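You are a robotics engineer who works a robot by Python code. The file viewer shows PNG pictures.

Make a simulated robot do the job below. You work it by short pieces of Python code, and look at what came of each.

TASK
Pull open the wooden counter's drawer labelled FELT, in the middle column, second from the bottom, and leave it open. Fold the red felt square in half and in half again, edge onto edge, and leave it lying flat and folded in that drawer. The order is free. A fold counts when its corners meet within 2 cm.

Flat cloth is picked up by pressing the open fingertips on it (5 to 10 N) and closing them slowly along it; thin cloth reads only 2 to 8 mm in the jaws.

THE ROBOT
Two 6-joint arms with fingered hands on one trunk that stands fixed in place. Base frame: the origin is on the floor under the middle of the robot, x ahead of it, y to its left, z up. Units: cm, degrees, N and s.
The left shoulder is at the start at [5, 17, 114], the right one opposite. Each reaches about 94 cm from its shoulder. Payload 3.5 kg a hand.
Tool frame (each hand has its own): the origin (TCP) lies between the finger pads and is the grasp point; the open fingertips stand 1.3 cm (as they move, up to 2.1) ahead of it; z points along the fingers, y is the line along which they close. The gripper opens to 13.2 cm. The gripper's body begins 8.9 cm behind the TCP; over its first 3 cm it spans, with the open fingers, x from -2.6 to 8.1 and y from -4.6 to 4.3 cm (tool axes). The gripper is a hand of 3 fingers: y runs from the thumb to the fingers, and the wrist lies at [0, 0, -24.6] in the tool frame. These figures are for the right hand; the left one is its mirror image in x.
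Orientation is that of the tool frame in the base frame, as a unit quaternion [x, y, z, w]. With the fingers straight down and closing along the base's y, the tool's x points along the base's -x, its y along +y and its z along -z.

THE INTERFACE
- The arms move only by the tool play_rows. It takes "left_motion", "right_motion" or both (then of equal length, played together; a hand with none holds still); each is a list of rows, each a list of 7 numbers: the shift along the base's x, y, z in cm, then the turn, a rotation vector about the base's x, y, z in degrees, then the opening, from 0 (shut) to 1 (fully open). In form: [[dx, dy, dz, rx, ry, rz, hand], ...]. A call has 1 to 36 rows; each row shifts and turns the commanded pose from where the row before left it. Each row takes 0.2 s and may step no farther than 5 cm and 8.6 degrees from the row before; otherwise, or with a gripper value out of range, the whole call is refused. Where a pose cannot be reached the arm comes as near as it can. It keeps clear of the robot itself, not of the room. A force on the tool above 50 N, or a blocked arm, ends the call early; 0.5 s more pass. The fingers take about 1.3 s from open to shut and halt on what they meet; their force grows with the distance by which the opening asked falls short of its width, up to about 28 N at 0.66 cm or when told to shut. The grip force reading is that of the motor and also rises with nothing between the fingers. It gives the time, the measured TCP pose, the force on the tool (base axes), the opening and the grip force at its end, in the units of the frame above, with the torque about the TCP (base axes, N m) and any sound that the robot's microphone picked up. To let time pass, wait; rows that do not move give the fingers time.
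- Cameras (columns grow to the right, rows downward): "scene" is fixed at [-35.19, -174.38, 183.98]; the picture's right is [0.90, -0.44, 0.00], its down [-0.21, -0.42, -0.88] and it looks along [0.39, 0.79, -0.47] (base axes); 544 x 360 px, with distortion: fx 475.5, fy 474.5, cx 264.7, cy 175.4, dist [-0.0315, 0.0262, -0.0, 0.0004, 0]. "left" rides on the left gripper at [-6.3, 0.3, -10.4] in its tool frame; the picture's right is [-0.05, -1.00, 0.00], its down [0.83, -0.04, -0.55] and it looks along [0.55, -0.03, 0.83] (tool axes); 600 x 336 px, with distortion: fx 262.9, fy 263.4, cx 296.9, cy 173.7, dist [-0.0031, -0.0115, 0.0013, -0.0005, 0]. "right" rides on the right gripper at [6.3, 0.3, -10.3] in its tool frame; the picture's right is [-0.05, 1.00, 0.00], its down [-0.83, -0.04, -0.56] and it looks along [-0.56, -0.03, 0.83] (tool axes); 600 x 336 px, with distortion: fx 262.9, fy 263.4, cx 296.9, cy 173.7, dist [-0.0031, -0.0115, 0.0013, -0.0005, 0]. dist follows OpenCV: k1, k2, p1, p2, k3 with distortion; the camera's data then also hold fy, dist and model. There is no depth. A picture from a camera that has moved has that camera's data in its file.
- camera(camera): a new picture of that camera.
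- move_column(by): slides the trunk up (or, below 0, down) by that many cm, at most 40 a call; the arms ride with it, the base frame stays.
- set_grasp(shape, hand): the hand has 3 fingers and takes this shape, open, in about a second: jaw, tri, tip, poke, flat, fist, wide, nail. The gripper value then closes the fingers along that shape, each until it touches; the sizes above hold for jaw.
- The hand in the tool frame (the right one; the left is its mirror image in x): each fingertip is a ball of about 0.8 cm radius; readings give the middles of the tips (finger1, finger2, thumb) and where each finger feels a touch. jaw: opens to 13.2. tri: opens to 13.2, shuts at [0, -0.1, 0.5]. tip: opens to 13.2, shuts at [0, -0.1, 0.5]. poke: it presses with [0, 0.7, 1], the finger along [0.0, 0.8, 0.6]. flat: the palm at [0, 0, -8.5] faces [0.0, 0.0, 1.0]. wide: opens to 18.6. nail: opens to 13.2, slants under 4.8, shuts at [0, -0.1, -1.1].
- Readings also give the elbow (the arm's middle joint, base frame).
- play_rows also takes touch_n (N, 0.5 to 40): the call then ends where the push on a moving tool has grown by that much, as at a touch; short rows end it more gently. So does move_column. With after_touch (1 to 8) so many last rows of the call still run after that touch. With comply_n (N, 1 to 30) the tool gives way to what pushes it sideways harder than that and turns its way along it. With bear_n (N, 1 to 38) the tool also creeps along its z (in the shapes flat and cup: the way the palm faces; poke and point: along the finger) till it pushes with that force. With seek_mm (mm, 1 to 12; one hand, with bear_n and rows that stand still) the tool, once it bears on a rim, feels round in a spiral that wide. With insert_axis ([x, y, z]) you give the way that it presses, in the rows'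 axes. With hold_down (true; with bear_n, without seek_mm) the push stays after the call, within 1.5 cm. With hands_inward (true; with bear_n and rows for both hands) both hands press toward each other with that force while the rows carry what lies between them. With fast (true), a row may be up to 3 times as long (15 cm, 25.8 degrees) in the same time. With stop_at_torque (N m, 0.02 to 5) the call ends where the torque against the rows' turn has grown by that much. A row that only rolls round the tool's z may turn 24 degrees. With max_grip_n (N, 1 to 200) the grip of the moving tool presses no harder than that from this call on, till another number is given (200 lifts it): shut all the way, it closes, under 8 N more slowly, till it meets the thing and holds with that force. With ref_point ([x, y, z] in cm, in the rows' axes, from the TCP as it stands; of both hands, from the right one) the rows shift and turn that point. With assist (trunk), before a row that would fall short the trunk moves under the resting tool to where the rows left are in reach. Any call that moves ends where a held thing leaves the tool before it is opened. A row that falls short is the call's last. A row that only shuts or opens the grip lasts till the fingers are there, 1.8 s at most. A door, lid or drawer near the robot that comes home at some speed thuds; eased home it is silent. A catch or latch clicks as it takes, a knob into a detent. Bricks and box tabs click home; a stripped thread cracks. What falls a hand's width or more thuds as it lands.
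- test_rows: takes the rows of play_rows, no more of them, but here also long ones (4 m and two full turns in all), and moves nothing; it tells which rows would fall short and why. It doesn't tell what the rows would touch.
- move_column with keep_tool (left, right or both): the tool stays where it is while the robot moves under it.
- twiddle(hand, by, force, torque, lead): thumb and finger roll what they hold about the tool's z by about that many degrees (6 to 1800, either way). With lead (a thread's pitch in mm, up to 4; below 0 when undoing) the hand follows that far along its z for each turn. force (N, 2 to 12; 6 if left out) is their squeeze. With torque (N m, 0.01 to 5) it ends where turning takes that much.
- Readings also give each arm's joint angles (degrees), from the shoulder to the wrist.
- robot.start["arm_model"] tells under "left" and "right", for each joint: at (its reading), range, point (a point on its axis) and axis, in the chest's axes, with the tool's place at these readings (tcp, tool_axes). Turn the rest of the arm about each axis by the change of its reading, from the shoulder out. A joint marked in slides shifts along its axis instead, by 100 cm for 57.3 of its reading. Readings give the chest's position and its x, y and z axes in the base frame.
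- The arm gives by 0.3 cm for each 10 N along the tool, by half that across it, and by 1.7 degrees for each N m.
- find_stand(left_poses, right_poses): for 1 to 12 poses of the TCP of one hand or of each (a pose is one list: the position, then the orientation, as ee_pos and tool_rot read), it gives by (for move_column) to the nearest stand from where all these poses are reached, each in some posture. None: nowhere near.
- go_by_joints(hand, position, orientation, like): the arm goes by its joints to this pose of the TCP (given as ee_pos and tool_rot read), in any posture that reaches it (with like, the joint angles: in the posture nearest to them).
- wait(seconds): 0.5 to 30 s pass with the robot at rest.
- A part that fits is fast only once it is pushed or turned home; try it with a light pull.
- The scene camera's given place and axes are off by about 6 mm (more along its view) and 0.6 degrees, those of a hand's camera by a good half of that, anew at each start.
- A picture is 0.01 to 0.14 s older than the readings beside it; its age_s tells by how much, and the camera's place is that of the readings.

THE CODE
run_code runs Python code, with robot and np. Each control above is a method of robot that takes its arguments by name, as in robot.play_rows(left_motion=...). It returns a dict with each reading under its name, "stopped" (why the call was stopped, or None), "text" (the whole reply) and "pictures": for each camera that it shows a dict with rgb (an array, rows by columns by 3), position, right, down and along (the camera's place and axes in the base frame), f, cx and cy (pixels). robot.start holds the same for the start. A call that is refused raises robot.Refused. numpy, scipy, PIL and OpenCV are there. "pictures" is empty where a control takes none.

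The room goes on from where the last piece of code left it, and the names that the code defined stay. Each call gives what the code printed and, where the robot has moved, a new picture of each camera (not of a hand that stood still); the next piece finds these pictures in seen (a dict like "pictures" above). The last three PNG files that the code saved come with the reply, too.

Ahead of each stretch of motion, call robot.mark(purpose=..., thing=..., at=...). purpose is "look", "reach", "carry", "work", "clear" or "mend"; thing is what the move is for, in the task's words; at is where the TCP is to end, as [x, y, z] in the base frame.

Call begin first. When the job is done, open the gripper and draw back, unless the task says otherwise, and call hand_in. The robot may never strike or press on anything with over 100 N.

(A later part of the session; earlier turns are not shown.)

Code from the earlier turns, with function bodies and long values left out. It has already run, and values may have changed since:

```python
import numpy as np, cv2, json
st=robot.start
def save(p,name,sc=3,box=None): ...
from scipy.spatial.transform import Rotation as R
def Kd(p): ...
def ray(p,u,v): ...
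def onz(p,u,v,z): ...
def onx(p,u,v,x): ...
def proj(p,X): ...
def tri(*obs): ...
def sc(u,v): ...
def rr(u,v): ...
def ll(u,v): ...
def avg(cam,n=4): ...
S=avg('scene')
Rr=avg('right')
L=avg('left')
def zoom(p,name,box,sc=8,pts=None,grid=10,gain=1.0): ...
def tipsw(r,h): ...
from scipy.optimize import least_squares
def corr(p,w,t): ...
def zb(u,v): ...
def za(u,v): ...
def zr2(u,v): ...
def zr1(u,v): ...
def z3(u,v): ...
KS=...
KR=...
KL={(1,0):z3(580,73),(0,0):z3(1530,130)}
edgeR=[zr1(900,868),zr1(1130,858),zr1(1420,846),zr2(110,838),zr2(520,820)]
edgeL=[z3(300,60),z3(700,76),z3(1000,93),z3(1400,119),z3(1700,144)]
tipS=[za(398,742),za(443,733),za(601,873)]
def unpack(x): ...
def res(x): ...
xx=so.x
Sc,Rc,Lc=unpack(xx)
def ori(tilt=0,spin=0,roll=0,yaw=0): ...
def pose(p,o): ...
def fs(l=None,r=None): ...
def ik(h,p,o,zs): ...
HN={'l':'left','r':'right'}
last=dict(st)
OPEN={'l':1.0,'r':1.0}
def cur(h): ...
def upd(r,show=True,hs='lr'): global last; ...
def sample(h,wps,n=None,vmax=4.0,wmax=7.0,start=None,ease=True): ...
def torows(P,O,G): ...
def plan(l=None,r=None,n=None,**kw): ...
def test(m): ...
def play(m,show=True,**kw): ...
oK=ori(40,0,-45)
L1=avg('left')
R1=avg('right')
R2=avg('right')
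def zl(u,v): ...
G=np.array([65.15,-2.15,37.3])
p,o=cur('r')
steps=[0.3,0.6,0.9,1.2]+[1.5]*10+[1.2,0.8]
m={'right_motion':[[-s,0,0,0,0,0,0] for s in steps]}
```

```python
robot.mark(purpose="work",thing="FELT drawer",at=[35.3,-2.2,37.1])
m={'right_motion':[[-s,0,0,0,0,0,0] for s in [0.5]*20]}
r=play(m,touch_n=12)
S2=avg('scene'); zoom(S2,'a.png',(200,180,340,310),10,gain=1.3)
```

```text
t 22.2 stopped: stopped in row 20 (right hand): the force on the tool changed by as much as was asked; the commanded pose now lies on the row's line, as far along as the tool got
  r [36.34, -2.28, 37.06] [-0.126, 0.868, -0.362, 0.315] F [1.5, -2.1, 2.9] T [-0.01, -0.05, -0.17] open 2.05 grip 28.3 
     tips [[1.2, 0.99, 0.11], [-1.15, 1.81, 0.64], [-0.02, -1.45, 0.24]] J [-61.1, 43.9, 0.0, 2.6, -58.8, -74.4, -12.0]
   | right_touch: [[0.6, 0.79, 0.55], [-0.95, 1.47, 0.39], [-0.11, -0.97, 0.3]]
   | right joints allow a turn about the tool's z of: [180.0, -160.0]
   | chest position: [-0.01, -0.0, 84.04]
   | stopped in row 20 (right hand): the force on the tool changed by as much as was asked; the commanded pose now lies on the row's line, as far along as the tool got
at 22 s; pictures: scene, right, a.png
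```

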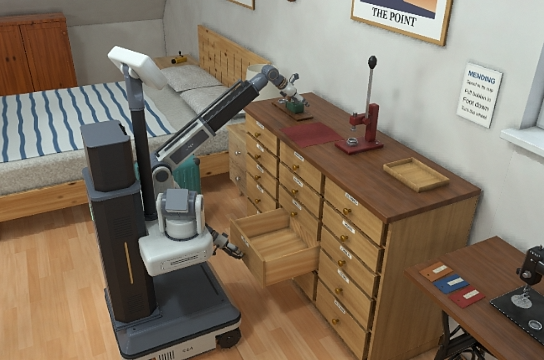

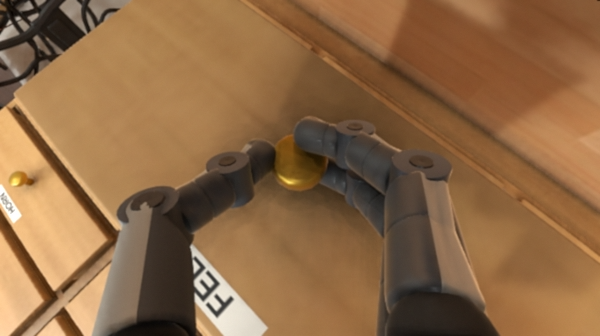

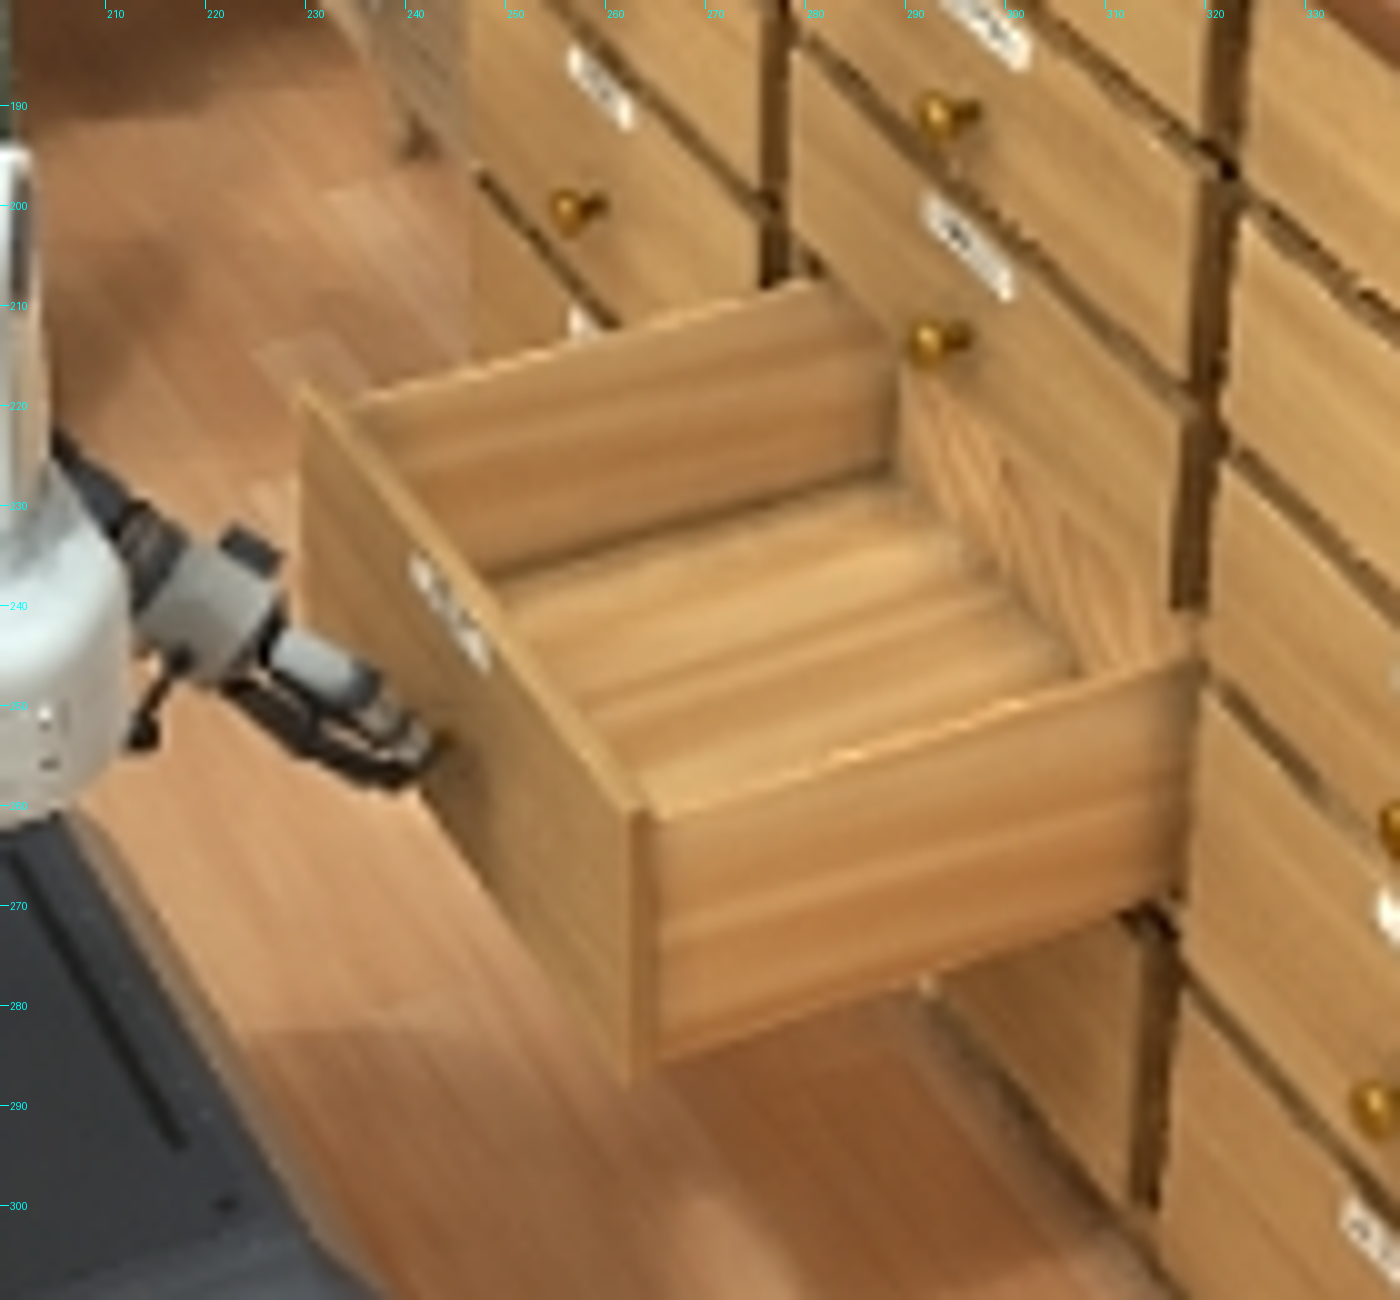

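```python
def cS(p): return corr(p,xx[0:3],xx[3:6])
S2c=cS(S2)
def zd(u,v): return (200+u/10-.5,180+v/10-.5)
print('front top corners',[onx(S2c,*zd(*q),38.8).round(1) for q in [(300,385),(632,810),(628,1088)]])
def ony(p,u,v,y):
    o,r=ray(p,u,v); return o+r*(y-o[1])/r[1]
print('left wall',[ony(S2c,*zd(*q),16.3).round(1) for q in [(360,410),(810,285),(490,585),(893,470)]])
print('right wall',[ony(S2c,*zd(*q),-21.8).round(1) for q in [(660,822),(1195,657),(660,1060)]])
# finger shape in the tool frame
camT=dict(R2); camT.update(position=np.array([6.3,.3,-10.3]),right=np.array([-.05,1,0]),down=np.array([-.83,-.04,-.56]),along=np.array([-.56,-.03,.83]))
print('thumb disks',[onx(camT,*q,1.0).round(1) for q in [(147,203),(226,161)]],'finger',[onx(camT,*q,2.1).round(1) for q in [(430,163),(367,126)]])
oG={'l':ori(50,90,0,-8),'r':ori(50,90,0,10)}
print(oG['r'].as_matrix().round(2))
W=[([34.5,0.2,39.5],oK,0.42),([35.5,6,51],ori(25,15,-35),0.42),([45,3,60],ori(10,55,-15),0.42),([54,-3,66],ori(12,90,0,8),0.42)]
m=plan(r=W,vmax=3.5); m['right_motion']=[[0,0,0,0,0,0,g] for g in (0.2,0.27,0.34)]+m['right_motion']
for row in m['right_motion'][3:]: row[6]=0.42
test(m)
for h,y in (('l',17.3),('r',-1.3)): print(ik(h,[66,y,90],oG[h],114))
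print(fs(l=[pose([66,17.3,90],oG['l'])],r=[pose([66,-1.3,90],oG['r'])]))
```

```text
front top corners [array([38.8, 16.7, 46.5]), array([ 38.8, -22.6,  47.4]), array([ 38.8, -22.3,  30.6])]
left wall [array([41.9, 16.3, 44.3]), array([68.3, 16.3, 44.7]), array([49.2, 16.3, 30.7]), array([73.9, 16.3, 30.8])]
right wall [array([ 40.6, -21.8,  45.5]), array([ 69.1, -21.8,  45.4]), array([ 40.7, -21.8,  31.2])]
thumb disks [array([ 1. , -4.8, -3.8]), array([ 1. , -2.8, -1.3])] finger [array([ 2.1,  4. , -3.8]), array([ 2.1,  2.7, -1. ])]
[[-0.17  0.63  0.75]
 [ 0.98  0.11  0.13]
 [-0.    0.77 -0.64]]
right_motion 26 max step 3.47 6.12
right hand would fall short: row 6, 7, 8, 9, 10, 11, 12, 13, 14, 15, 16, 17, 18, 19, 20, 21, 22, 23, 24, 25, 26 (row 6: the arm would meet the robot's body; short by 1.0 cm and 0.0 degrees; another posture of the arm reaches the last pose; with assist the robot looks for a place from which the rows are in reach)
right fingertips at the last pose, as now bent (base frame): [[54.8, -1.5, 66.2], [56.0, -3.8, 65.8], [52.6, -3.1, 65.5]]
{'L': np.float64(43.2), 'el': np.float64(-10.9), 'yaw': np.float64(3.9), 'bend': np.float64(30.9)}
{'L': np.float64(44.9), 'el': np.float64(-10.5), 'yaw': np.float64(16.3), 'bend': np.float64(30.0)}
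0.0
at 22 s; pictures: scene
```

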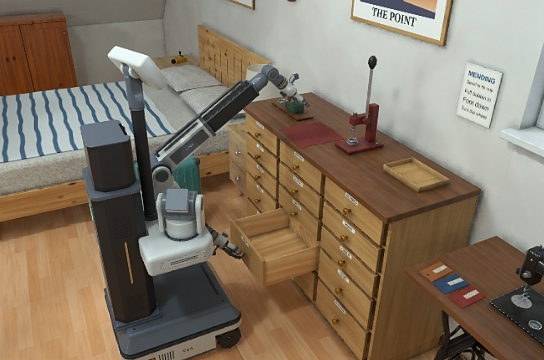

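```python
def mk(W):
    m=plan(r=W,vmax=3.5); m['right_motion']=[[0,0,0,0,0,0,g] for g in (0.2,0.27,0.34)]+m['right_motion']
    for row in m['right_motion'][3:]: row[6]=0.42
    return m
for W in ([([35.3,-0.3,39.3],ori(34,0,-44),0.42),([35.3,5,50],ori(16,10,-35),0.42),([45,3,60],ori(8,55,-15),0.42),([54,-3,66],ori(12,90,0,8),0.42)],
          [([35.5,-0.8,39.3],ori(32,0,-44),0.42),([35.5,3,50],ori(12,5,-35),0.42),([45,2,60],ori(5,50,-15),0.42),([54,-3,66],ori(12,90,0,8),0.42)]):
    m=mk(W); test(m)
```

```text
right_motion 26 max step 3.42 5.99
every row is in reach
right fingertips at the last pose, as now bent (base frame): [[54.8, -1.6, 66.1], [56.0, -3.8, 65.8], [52.5, -3.1, 65.5]]
right_motion 26 max step 3.51 6.18
every row is in reach
right fingertips at the last pose, as now bent (base frame): [[54.8, -1.5, 66.2], [56.0, -3.8, 65.8], [52.6, -3.1, 65.5]]
at 22 s; pictures: scene
```

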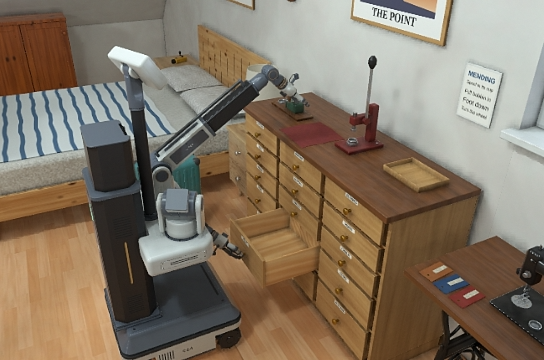

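```python
def handpts(h,g):
    y=g*6.6+0.8; s=1 if h=='r' else -1; pts=[]
    k=[(y,0.5,.85),(min(y+1.5,7.6),-1.2,1.0),(4.4+0.4*y,-3.9,1.3),(3.6,-8.9,1.3)]
    for x,sg in ((1.2,1),(-1.2,1),(0,-1)):
        for (a,b) in zip(k[:-1],k[1:]):
            for t in np.linspace(0,1,4):
                q=np.array(a)*(1-t)+np.array(b)*t; pts.append([s*x,sg*q[0],q[1],q[2]])
    for z in (-9.9,-12,-14):
        for x in (-1.8,1.8):
            for yy in (-3.6,0,3.6): pts.append([x,yy,z,1.1])
    pts.append([s*6.3,.3,-10.6,2.0])
    for z in (-17,-20,-24.6): pts.append([0,0,z,4.0 if z>-24 else 5.0])
    return np.array(pts)
def boxd(P,lo,hi): return np.linalg.norm(np.maximum(0,np.maximum(np.array(lo)-P,P-np.array(hi))),axis=1)
BOX={'dfront':([38.8,-22.6,29],[40.6,18,47.4]),'dleft':([40,16,30],[68,17.2,45.5]),'dright':([40,-22,30],[68,-20.8,45.5]),'dfloor':([40,-22,29.5],[80,17,30.8]),
 'top':([66.1,-66,87.3],[115,62,89.6]),'body':([67.5,-66,0],[115,62,88]),'knobs':([64.2,-3.8,51],[67.5,-0.8,81]),'press':([82.3,-20,89],[102.5,-7.3,91.6]),'pressup':([84,-17.5,89],[100,-10,132]),'board':([81.5,23.8,89],[92,50,91.2]),'mill':([83,29,89],[92,45,102])}
def clear(h,rows,start=None,keys=None):
    p,o=cur(h) if start is None else start; out={}
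    for i,row in enumerate(rows):
        p=p+np.array(row[:3]); o=R.from_rotvec(np.radians(row[3:6]))*o
        H=handpts(h,row[6]); P=p+H[:,:3]@o.as_matrix().T
        for k,(lo,hi) in BOX.items():
            d=float((boxd(P,lo,hi)-H[:,3]).min()); out.setdefault(k,[]).append(round(d,1))
    return {k:(min(v),int(np.argmin(v))) for k,v in out.items() if min(v)<5},out
W=[([35.3,-0.3,39.3],ori(34,0,-44),0.42),([35.3,5,51],ori(16,10,-35),0.42),([45,3,60],ori(8,55,-15),0.42),([54,-3,66],ori(12,90,0,8),0.42)]
m=mk(W); c,o_=clear('r',m['right_motion']); print(c,o_['dfront']); test(m)
assert min(o_['dfront'][4:])>0.4
robot.mark(purpose="clear",thing="knob of the FELT drawer",at=[54,-3,66])
r=play(m)
if r['stopped'] is None:
    D1=avg('right',2)
    robot.mark(purpose="reach",thing="red felt square",at=[54,-3,96])
    r=upd(robot.move_column(by=30,keep_tool='left'))
    save(D1,'a.png',2)
```

```text
{'dfront': (0.3, 0), 'dfloor': (4.1, 2), 'knobs': (3.9, 25)} [0.3, 0.3, 0.3, 0.7, 1.2, 1.3, 1.2, 1.1, 0.9, 1.6, 2.8, 3.9, 4.6, 5.6, 6.7, 7.9, 9.5, 10.9, 11.8, 12.9, 14.1, 15.5, 16.8, 18.0, 18.8, 19.2]
right_motion 26 max step 3.54 6.07
every row is in reach
right fingertips at the last pose, as now bent (base frame): [[54.8, -1.5, 66.2], [56.0, -3.8, 65.9], [52.6, -3.0, 65.5]]
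t 28.7 stopped: None
  r [54.03, -2.84, 66.18] [0.652, 0.75, 0.078, 0.073] F [-0.5, 0.7, 0.4] T [-0.03, -0.02, -0.02] open 5.56 grip 0.1 
     tips [[1.23, 3.6, 0.56], [-1.21, 3.45, 0.49], [0.06, -3.69, 0.36]] J [-17.2, 97.6, 0.0, 2.4, -2.3, -85.5, 9.1]
   | right joints allow a turn about the tool's z of: [160.0, -180.0]
   | chest position: [0.03, -0.01, 84.04]
t 33.9 stopped: None
  l [77.87, 13.88, 105.02] [-0.002, 0.917, 0.001, 0.399] F [0.3, 0.3, 0.5] T [-0.01, 0.0, -0.03] open 5.91 grip 0.1 
     tips [[-1.2, 3.82, 0.53], [1.13, 3.76, 0.45], [-0.03, -3.91, 0.36]] J [-3.3, 98.3, 0.0, 7.7, -3.3, -51.4, 94.4]
  r [54.03, -2.83, 95.91] [0.652, 0.751, 0.078, 0.073] F [-0.4, -0.3, -0.7] T [0.01, 0.0, -0.03] open 5.56 grip 0.0 
     tips [[1.23, 3.6, 0.56], [-1.21, 3.45, 0.49], [0.06, -3.69, 0.36]] J [-17.3, 97.6, 0.0, 2.4, -2.4, -85.6, 9.1]
   | chest position: [0.1, 0.13, 113.97]
at 34 s; pictures: scene, right, a.png
```

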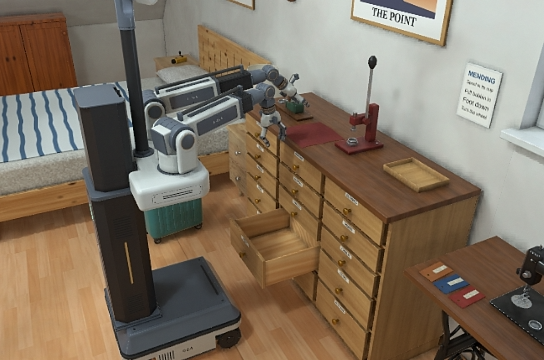

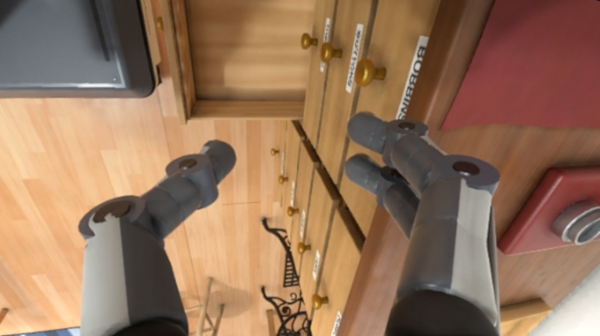

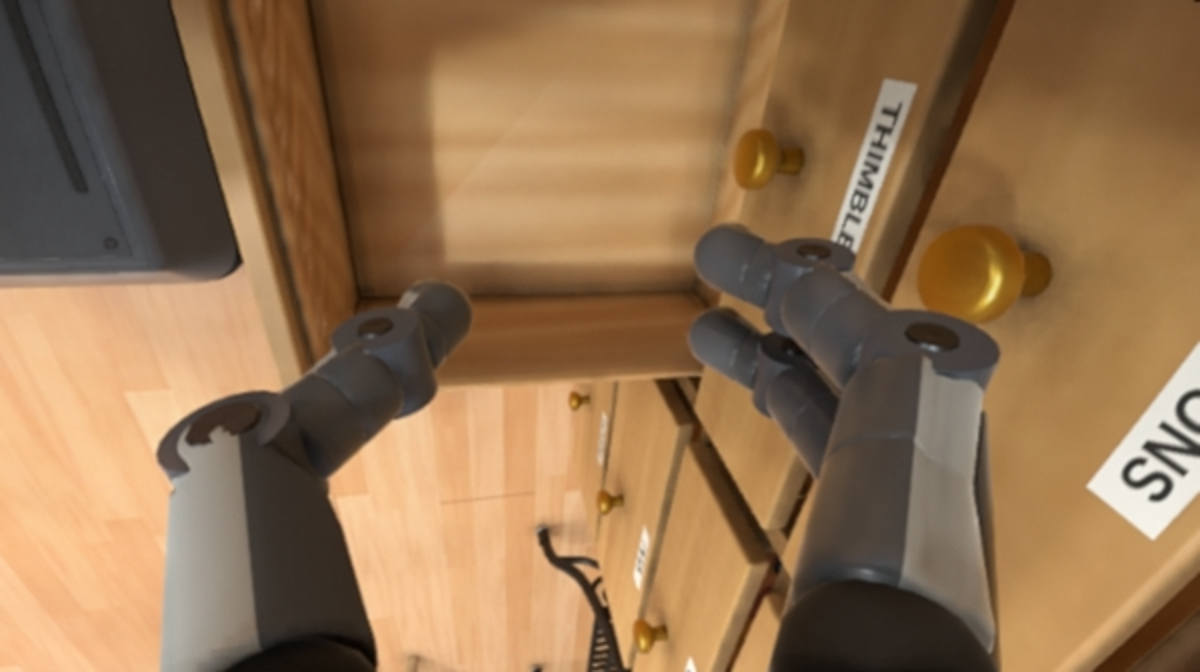

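```python
def tcpF(F,o,g): return np.array(F,float)-o.apply([0,0.78+6.62*g,0.5])
def thumb(p,o,g): return p+o.apply([0,-(0.92+6.6*g),0.4])
YG={'l':17.4,'r':-1.4}
g0=0.49
hov={h:tcpF([69.8,YG[h],93.5],oG[h],g0) for h in 'lr'}
print(hov,[ik(h,hov[h],oG[h],114) for h in 'lr'])
m=plan(l=[([70,18.5,98],ori(45,55,0,-5),0.47),(hov['l'],oG['l'],g0)],r=[([61,-2.5,94.5],ori(32,90,0,9),0.46),(hov['r'],oG['r'],g0)],vmax=3.0)
test(m); print(clear('l',m['left_motion'])[0],clear('r',m['right_motion'])[0])
# look ahead: the whole fold
def seq(h):
    o1=R.from_euler('y',25,degrees=True)*oG[h]; o2=R.from_euler('y',36,degrees=True)*oG[h]
    return [(hov[h],oG[h],g0),(tcpF([70.4,YG[h],90.6],oG[h],g0),oG[h],g0),(tcpF([66.6,YG[h],90.6],oG[h],0),oG[h],0),([63,YG[h],102],o1,0),([70,YG[h],101],o2,0),([80,YG[h],92],o2,0)]
def longrows(h,W):
    P=np.array([cur(h)[0]]+[np.array(w[0],float) for w in W]);O=R.concatenate([cur(h)[1]]+[w[1] for w in W]);Gs=[OPEN[h]]+[w[2] for w in W]
    return torows(P,O,Gs)
print(robot.test_rows(left_motion=longrows('l',seq('l')),right_motion=longrows('r',seq('r')))['text'])
for h in 'lr': print([ik(h,w[0],w[1],114)['L'] for w in seq(h)])
```

```text
{'l': array([66.85942768, 17.81327049, 90.73898417]), 'r': array([66.87564193, -1.91564323, 90.73898417])} [{'L': np.float64(43.9), 'el': np.float64(-9.7), 'yaw': np.float64(4.5), 'bend': np.float64(32.2)}, {'L': np.float64(45.5), 'el': np.float64(-9.4), 'yaw': np.float64(15.2), 'bend': np.float64(30.9)}]
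left_motion 19 max step 1.32 5.92
right_motion 19 max step 0.94 2.33
every row is in reach
left fingertips at the last pose, as now bent (base frame): [[69.5, 16.3, 93.5], [69.8, 18.7, 93.5], [64.7, 18.2, 87.7]]
right fingertips at the last pose, as now bent (base frame): [[69.3, -0.3, 93.3], [69.7, -2.7, 93.2], [64.9, -2.3, 87.7]]
{'top': (-0.0, 15), 'body': (1.7, 16)} {'top': (0.6, 18), 'body': (2.0, 18)}
right hand would fall short: row 6 (row 6: joint 3 at its end (1 is at the shoulder); short by 1.0 cm and 0.0 degrees; no clear posture reaches the last pose from here; it does with the tool turned by [2.0, -15.0, -2.0] degrees about the base axes; with assist the robot looks for a place from which the rows are in reach)
left fingertips at the last pose, as now bent (base frame): [[83.6, 15.9, 92.7], [83.9, 18.2, 92.5], [76.3, 17.8, 90.8]]
right fingertips at the last pose, as now bent (base frame): [[83.4, 0.2, 92.6], [83.7, -2.2, 92.4], [76.5, -1.8, 90.8]]
[np.float64(43.9), np.float64(45.1), np.float64(42.9), np.float64(48.9), np.float64(60.2), np.float64(69.3)]
[np.float64(45.5), np.float64(46.6), np.float64(44.6), np.float64(50.4), np.float64(61.5), np.float64(70.4)]
at 34 s; pictures: scene
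```

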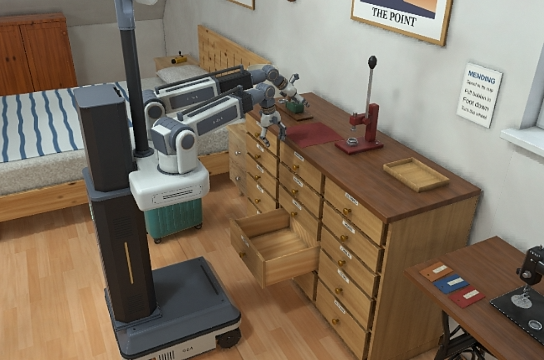

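```python
hov={h:tcpF([69.3,YG[h],93.5],oG[h],g0) for h in 'lr'}
m=plan(l=[([68,18.3,98],ori(48,62,0,-6),0.48),(hov['l'],oG['l'],g0)],r=[([61,-2.5,94],ori(32,90,0,9),0.46),(hov['r'],oG['r'],g0)],vmax=3.0)
test(m); cl=clear('l',m['left_motion'])[0]; print(cl,clear('r',m['right_motion'])[0])
assert cl['top'][0]>0.5
robot.mark(purpose="reach",thing="near corners of the red felt square",at=[float(a) for a in hov['r']])
r=play(m)
L3=avg('left');R3=avg('right')
zoom(L3,'a.png',(150,0,600,336),3);zoom(R3,'b.png',(150,0,600,336),3)
```

```text
left_motion 19 max step 1.6 5.89
right_motion 19 max step 0.87 2.33
every row is in reach
left fingertips at the last pose, as now bent (base frame): [[69.0, 16.3, 93.5], [69.3, 18.6, 93.5], [64.2, 18.2, 87.7]]
right fingertips at the last pose, as now bent (base frame): [[68.8, -0.3, 93.3], [69.2, -2.7, 93.2], [64.3, -2.3, 87.7]]
{'top': (0.9, 15), 'body': (2.4, 17)} {'top': (1.1, 18), 'body': (2.5, 18)}
t 38.0 stopped: None
  l [66.3, 17.84, 90.98] [0.683, 0.596, 0.276, 0.319] F [0.4, -0.4, 0.0] T [-0.04, 0.0, 0.02] open 6.39 grip 0.1 
     tips [[-1.18, 3.95, 0.52], [1.26, 3.99, 0.54], [0.02, -4.11, 0.43]] J [4.6, 80.6, 0.0, 0.7, 17.9, -32.6, -23.3]
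  r [66.42, -1.95, 90.79] [0.583, 0.694, 0.324, 0.271] F [0.6, -0.1, 0.4] T [0.05, 0.02, -0.02] open 6.33 grip 0.1 
     tips [[1.22, 4.03, 0.46], [-1.25, 4.02, 0.43], [0.02, -4.1, 0.38]] J [-15.3, 80.7, 0.0, 1.7, -7.7, -31.0, 10.0]
   | left joints allow a turn about the tool's z of: [150.0, -190.0]
   | right joints allow a turn about the tool's z of: [160.0, -180.0]
   | chest position: [0.09, 0.13, 113.97]
at 38 s; pictures: scene, right, left, a.png, b.png
```

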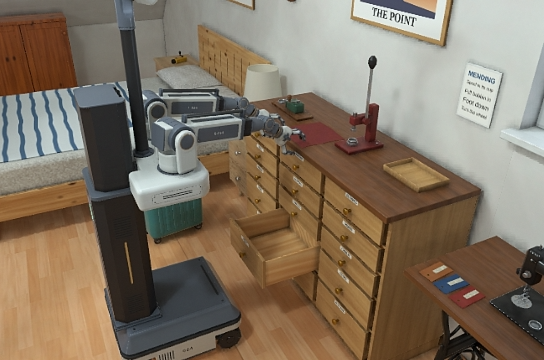

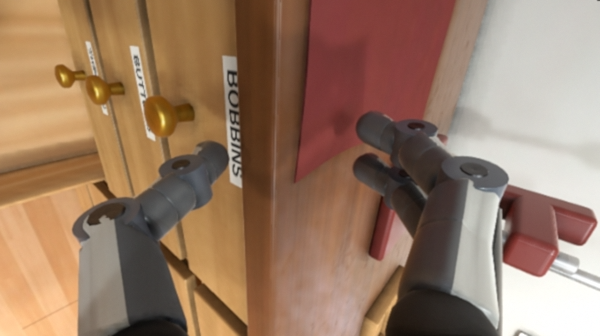

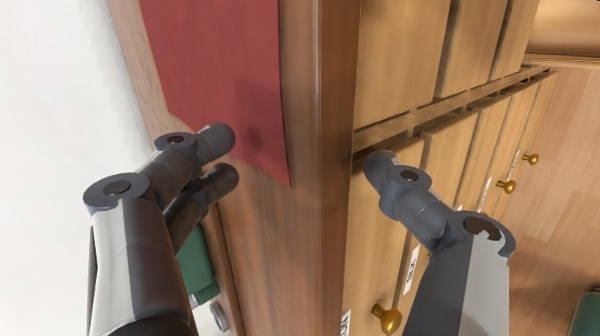

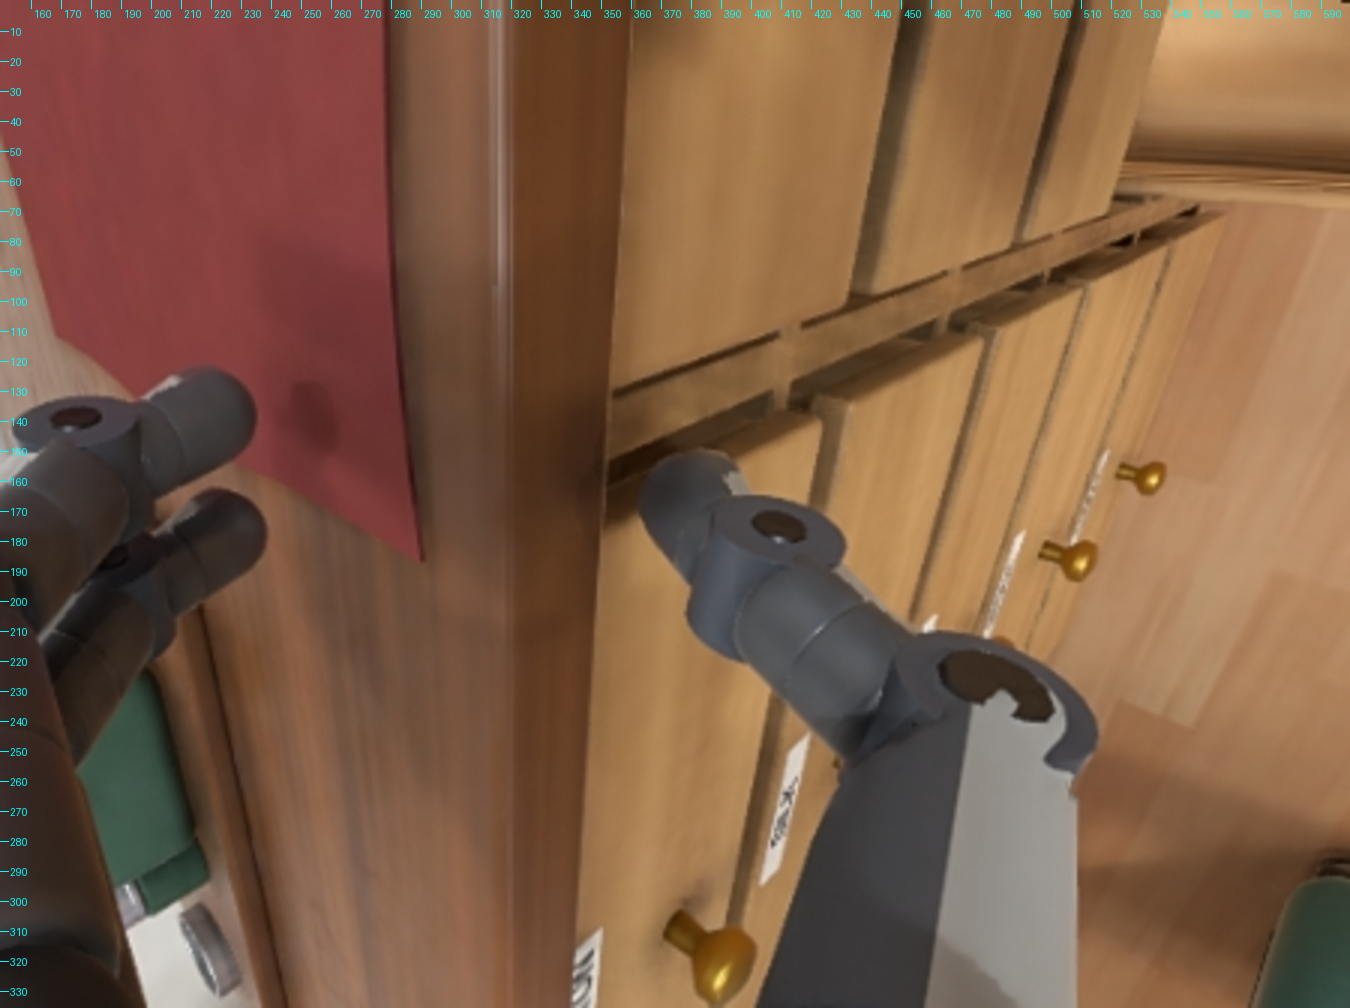

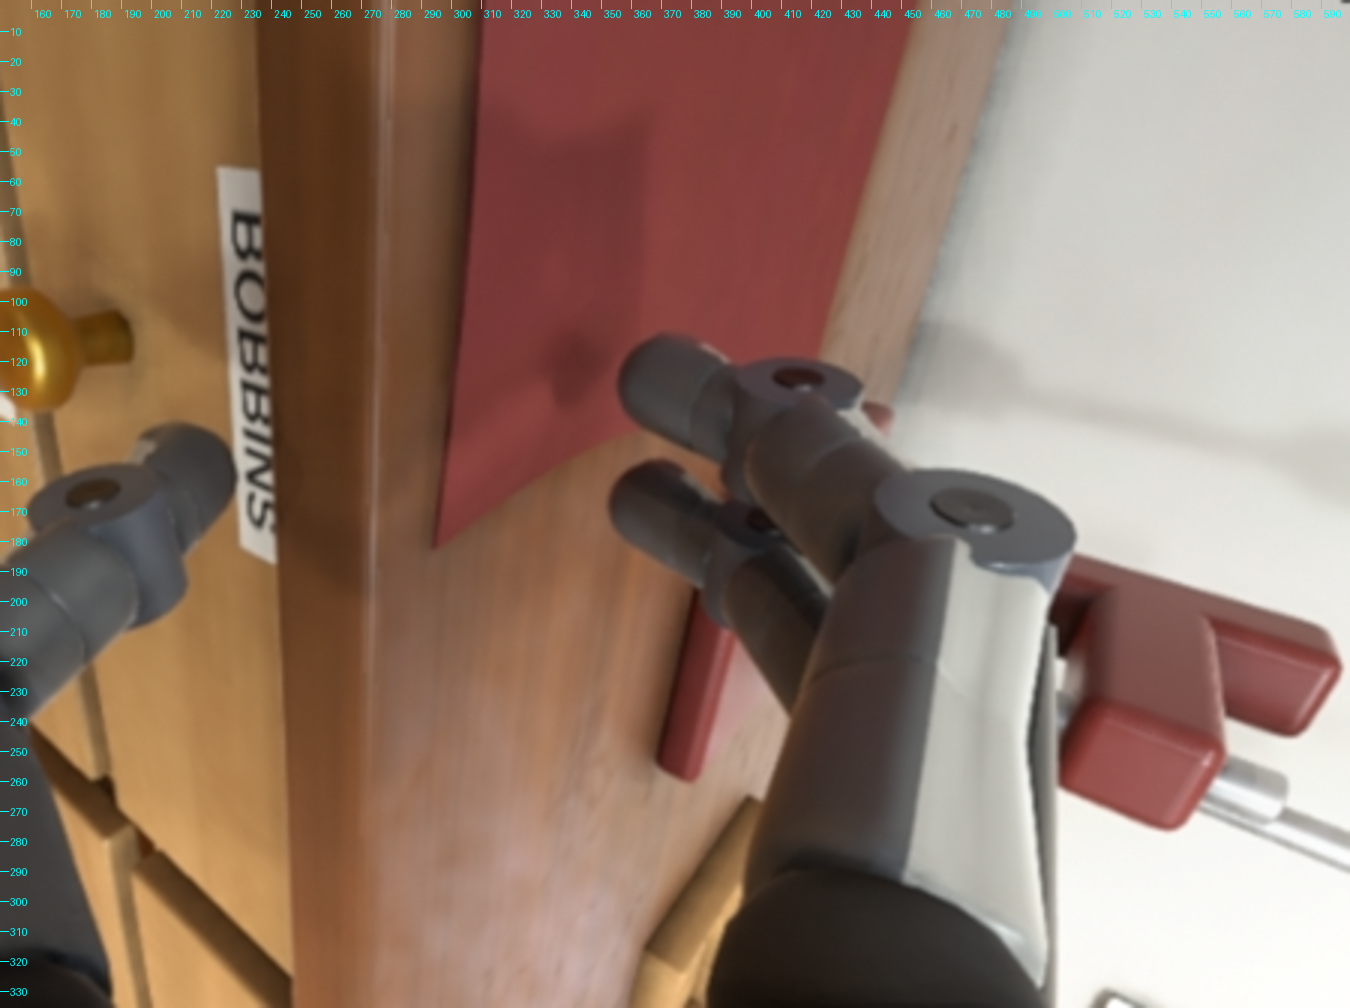

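```python
def hcorr(p,w,t):
    """correction in the camera's own axes"""
    M=np.array([p['right'],p['down'],p['along']],float).T
    return corr(p,M@np.array(w),M@np.array(t))
def z4(u,v): return (150+u/3-.5,v/3-.5)
OBS=[('r',Rr,k,v,.5) for k,v in KR.items()]+[('l',L,k,v,1.5) for k,v in KL.items()]+[('s',S,k,v,.4) for k,v in KS.items()]
OBS+=[('r',R1,(0,1),(305.8,81.3),.7),('r',R2,(0,3),(298.6,88.3),.5),('r',D1,(0,2),(756/2-.25,158/2-.25),.7),('r',D1,(0,1),(970/2-.25,273/2-.25),.7),
 ('r',D1,(-1,2),(645/2-.25,636/2-.25),.7),('r',D1,(-1,3),(606/2-.25,502/2-.25),.7),('r',D1,(-1,4),(576/2-.25,401/2-.25),.7),
 ('r',R3,(0,0),(160.5,116),1.0),('r',R3,(0,1),(97.5,90),1.0),('r',R3,(0,2),(64,76),1.0),
 ('l',L3,(1,0),z4(725,958),.7),('l',L3,(1,3),z4(1080,560),.7),('l',L3,(1,4),z4(1151,477),.7)]
FO=[('l',L1,'FL',zl(253,152),.5),('l',L1,'FR',zl(1272,232),.5),('l',L1,'NL',zl(132,1256),.5),('l',L3,'NL',z4(422,562),.5),('l',L3,'FL',z4(56,336),.5),('r',R3,'NR',z4(436,549),.5),
 ('r',Rr,'FL',zr2(1197,1356),.7),('l',L,'NL',z3(1119,20),1.0),('s',S,'FL',za(798,622),.6),('s',S,'FR',za(1045,797),1.0),('s',S,'NR',za(625,877),1.0)]
EO=[('l',L3,z4(512,100)),('l',L3,z4(512,500)),('l',L3,z4(511,900)),('r',R3,z4(377,100)),('r',R3,z4(365,500)),('r',R3,z4(360,800)),('l',L1,zl(200,1374)),('l',L1,zl(1000,1397))]+[('l',L,e) for e in edgeL]+[('r',Rr,e) for e in edgeR]
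def cams(x,c,p):
    if c=='s': return corr(p,x[0:3],x[3:6])
    return hcorr(p,x[6:9],x[9:12]) if c=='r' else hcorr(p,x[12:15],x[15:18])
FN=['NL','NR','FL','FR']
def res(x):
    xk,y0,dy,yaw=x[18:22]; zs=x[22:27]; xe,zt=x[27:29]; e=[]
    for c,p,(ci,j),uv,sg in OBS: e+=list((proj(cams(x,c,p),[xk-np.radians(yaw)*ci*dy,y0+ci*dy,zs[j]])[0]-uv)/sg)
    for c,p,k,uv,sg in FO:
        i=29+2*FN.index(k); e+=list((proj(cams(x,c,p),[x[i],x[i+1],zt+.2])[0]-uv)/sg)
    for c,p,uv in EO:
        X=onz(cams(x,c,p),*uv,zt-.15); e.append((X[0]-(xe-np.radians(yaw)*(X[1]-y0)))/.1)
    e+=list(((proj(cams(x,'s',S),tipsw(st,'right'))-np.array(tipS))/1.0).ravel())
    e+=list(x[0:3]/.45)+list(x[3:6]/.6)+list(x[6:9]/.3)+list(x[9:12]/.25)+list(x[12:15]/.3)+list(x[15:18]/.25)
    return np.array(e)
x0=np.r_[xx[:6],np.zeros(12),xx[18:29],68.3,19.6,67.7,-3.6,91.8,19.5,91,-4.4]
so=least_squares(res,x0,loss='soft_l1'); XB=so.x
np.set_printoptions(suppress=True,linewidth=160)
print(XB.round(2)); print(np.sqrt(np.diag(np.linalg.inv(so.jac.T@so.jac))).round(2)); print(so.cost,len(so.fun)); print(so.fun.round(1))
def C(c,p): return cams(XB,c,p)
print(proj(C('l',L3),tipsw(last,'left')).round(1),proj(C('r',R3),tipsw(last,'right')).round(1))
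print(tipsw(last,'left').round(2),tipsw(last,'right').round(2))
print('bottom edge',onx(C('l',L3),*z4(612,400),XB[27]).round(2),onx(C('r',R3),*z4(270,400),XB[27]).round(2))
```

```text
[-0.77  0.03  0.24 -0.11 -0.74  0.19 -0.14 -0.18  0.08  0.4   0.19 -0.62 -0.06 -0.14  0.04 -0.2  -0.04 -0.75 65.43 -2.06 42.43  0.14 79.39 65.88 52.73 36.98
 18.   66.1  90.01 68.18 20.04 67.61 -3.93 91.75 19.6  91.17 -4.45]
[0.09 0.12 0.11 0.43 0.43 0.45 0.06 0.05 0.07 0.05 0.05 0.06 0.15 0.09 0.09 0.06 0.09 0.06 0.06 0.03 0.06 0.07 0.11 0.07 0.1  0.06 0.18 0.05 0.07 0.07 0.05
 0.1  0.08 0.12 0.05 0.12 0.1 ]
20.76419832484968 146
[-0.3 -0.1  0.   0.4 -0.3  0.1 -0.  -0.1 -0.2  0.5  0.   0.1  0.3 -0.2  0.5  0.5  0.6  0.7  0.4  0.4  0.   0.2  0.  -1.7  0.2 -1.6 -0.1  0.2  0.1  0.6  0.2
  0.   0.  -0.2  0.2 -0.4 -0.1  0.5 -0.5 -0.  -0.3  0.1 -0.4 -0.1  0.   1.   0.7 -0.1  0.2  0.5 -0.   0.2  0.1  0.  -0.1 -0.3  0.6  0.2 -0.4 -0.4  0.9  0.3
  0.3  0.5 -1.1 -0.4 -0.7 -0.  -0.3 -0.5 -0.8  0.8 -0.9 -0.1 -0.4 -0.2  0.4  2.3 -0.1  0.  -0.3  0.4  0.4 -0.  -0.   0.1  0.1 -0.5  0.2 -0.  -0.7  0.3  0.1
  0.   0.3 -0.3 -0.1  0.6 -0.3 -1.1  0.5 -0.8 -0.6 -0.3 -0.2 -0.3 -0.2  0.8 -0.4 -0.7 -0.  -0.4 -0.2  0.2 -0.  -0.3 -0.3 -0.   0.1  0.6  0.8  0.9 -0.2 -0.6
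  0.5 -0.6  0.1 -0.5 -1.7  0.1  0.5 -0.2 -1.2  0.3 -0.5 -0.6  0.3  1.6  0.8 -2.5 -0.2 -0.5  0.1 -0.8 -0.2 -3. ]
[[218.3 137.5]
 [223.  179.2]
 [380.6 166.8]] [[374.3 127.3]
 [369.1 171.6]
 [208.9 158.2]]
[[69.05 16.28 93.67]
 [69.43 18.69 93.68]
 [64.01 18.17 87.56]] [[69.11 -0.24 93.58]
 [69.51 -2.68 93.59]
 [64.11 -2.33 87.41]]
bottom edge [66.1  16.95 87.24] [66.1  -1.42 87.38]
at 38 s; pictures: none, as the robot has not moved
```

```python
def Fmid(h): return tipsw(last,HN[h])[:2].mean(0)
YG={'l':17.6,'r':-1.5}
tg={h:cur(h)[0]+(np.array([70.3,YG[h],91.55])-Fmid(h)) for h in 'lr'}
robot.mark(purpose="reach",thing="near corners of the red felt square",at=[float(a) for a in tg['r']-[0,0,.6]])
m={}
for h in 'lr':
    d=tg[h]-cur(h)[0]
    m[HN[h]+'_motion']=[[*map(float,d*f),0,0,0,g0] for f in (0.2,0.3,0.3,0.2)]+[[0,0,-0.12,0,0,0,g0]]*9
r=play(m,touch_n=3)
print(tipsw(last,'left').round(2),tipsw(last,'right').round(2))
```

```text
t 41.1 stopped: stopped in row 12 (left hand): the force on the tool changed by as much as was asked; the commanded pose now lies on the row's line, as far along as the tool got
  l [67.37, 17.9, 88.22] [0.683, 0.596, 0.277, 0.319] F [-0.9, -1.0, 2.7] T [0.03, -0.05, 0.01] open 6.49 grip 0.0 
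     tips [[-1.22, 4.16, 0.51], [1.12, 4.03, 0.4], [0.02, -4.11, 0.43]] J [4.6, 77.2, 0.0, 1.7, 19.9, -29.3, -25.5]
  r [67.24, -1.93, 88.15] [0.582, 0.694, 0.326, 0.272] F [-0.5, -0.4, 1.9] T [0.03, -0.09, -0.01] open 6.44 grip 0.1 
     tips [[1.25, 4.13, 0.61], [-1.21, 4.12, 0.62], [0.02, -4.1, 0.38]] J [-15.1, 77.6, 0.0, 2.5, -8.1, -27.7, 10.5]
   | left joints allow a turn about the tool's z of: [140.0, -200.0]
   | right joints allow a turn about the tool's z of: [160.0, -180.0]
   | chest position: [0.04, 0.01, 113.79]
   | stopped in row 12 (left hand): the force on the tool changed by as much as was asked; the commanded pose now lies on the row's line, as far along as the tool got
[[70.24 16.28 91.08]
 [70.39 18.62 91.05]
 [65.08 18.23 84.8 ]] [[70.08 -0.16 90.94]
 [70.52 -2.58 90.92]
 [64.94 -2.31 84.76]]
at 41 s; pictures: scene, right, left
```

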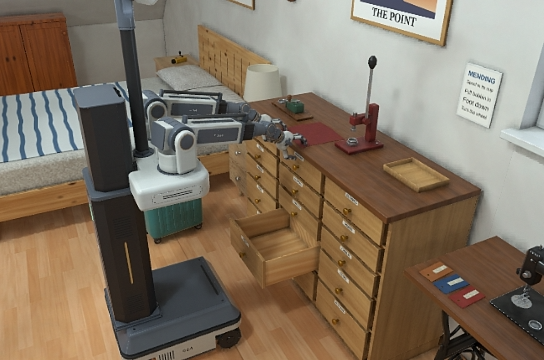

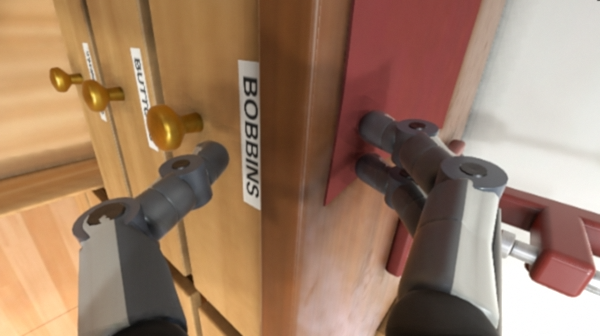

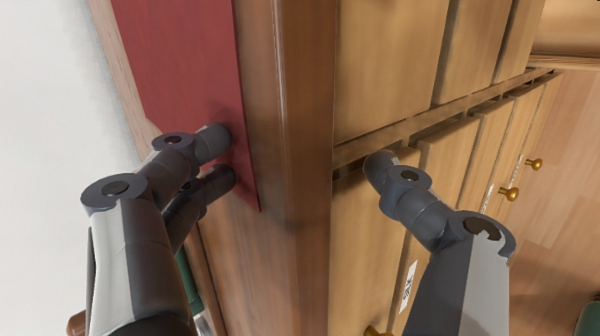

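```python
def sliderows(h,ga,gb,dF,n):
    o=cur(h)[1]; rows=[]
    for i in range(n):
        dg=(gb-ga)/n; d=np.array(dF)/n-o.apply([0,6.62*dg,0]); rows.append([*map(float,d),0,0,0,float(ga+dg*(i+1))])
    return rows
robot.mark(purpose="work",thing="near edge of the red felt square",at=[66.0,-1.7,89.9])
m={'left_motion':[[0,0,-0.12,0,0,0,g0]]+sliderows('l',g0,0.135,[-3.0,0.1,0],13),
   'right_motion':[[0.05,0,-0.14,0,0,0,g0]]+sliderows('r',g0,0.135,[-3.0,0,0],13)}
r=play(m)
print(tipsw(last,'left').round(2),tipsw(last,'right').round(2))
L4=avg('left',2);R4=avg('right',2)
zoom(L4,'a.png',(150,30,450,280),4);zoom(R4,'b.png',(150,30,450,280),4)
```

```text
t 44.5 stopped: None
  l [65.9, 17.84, 89.82] [0.683, 0.596, 0.277, 0.319] F [0.5, -0.6, 2.0] T [0.03, -0.05, 0.01] open 1.77 grip 0.0 
     tips [[-1.19, 1.71, 0.5], [1.23, 1.72, 0.51], [-0.08, -1.44, 0.27]] J [4.6, 79.1, 0.0, 0.6, 18.6, -31.2, -24.1]
  r [65.92, -1.73, 89.96] [0.582, 0.694, 0.324, 0.272] F [0.2, 0.4, 1.4] T [0.03, 0.0, 0.0] open 2.02 grip 4.7 
     tips [[1.21, 1.85, 0.5], [-1.22, 1.76, 0.41], [-0.03, -1.18, 0.21]] J [-15.8, 79.4, 0.0, 1.5, -8.8, -29.8, 11.5]
   | right_touch: [-, -, [-0.11, -0.74, 0.78]]
   | left joints allow a turn about the tool's z of: [150.0, -190.0]
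   | right joints allow a turn about the tool's z of: [160.0, -180.0]
   | chest position: [0.07, 0.02, 113.79]
[[67.21 16.46 90.81]
 [67.55 18.86 90.81]
 [65.18 17.86 88.54]] [[67.26 -0.26 91.06]
 [67.55 -2.68 91.05]
 [65.34 -1.86 88.92]]
at 44 s; pictures: scene, right, left, a.png, b.png
```

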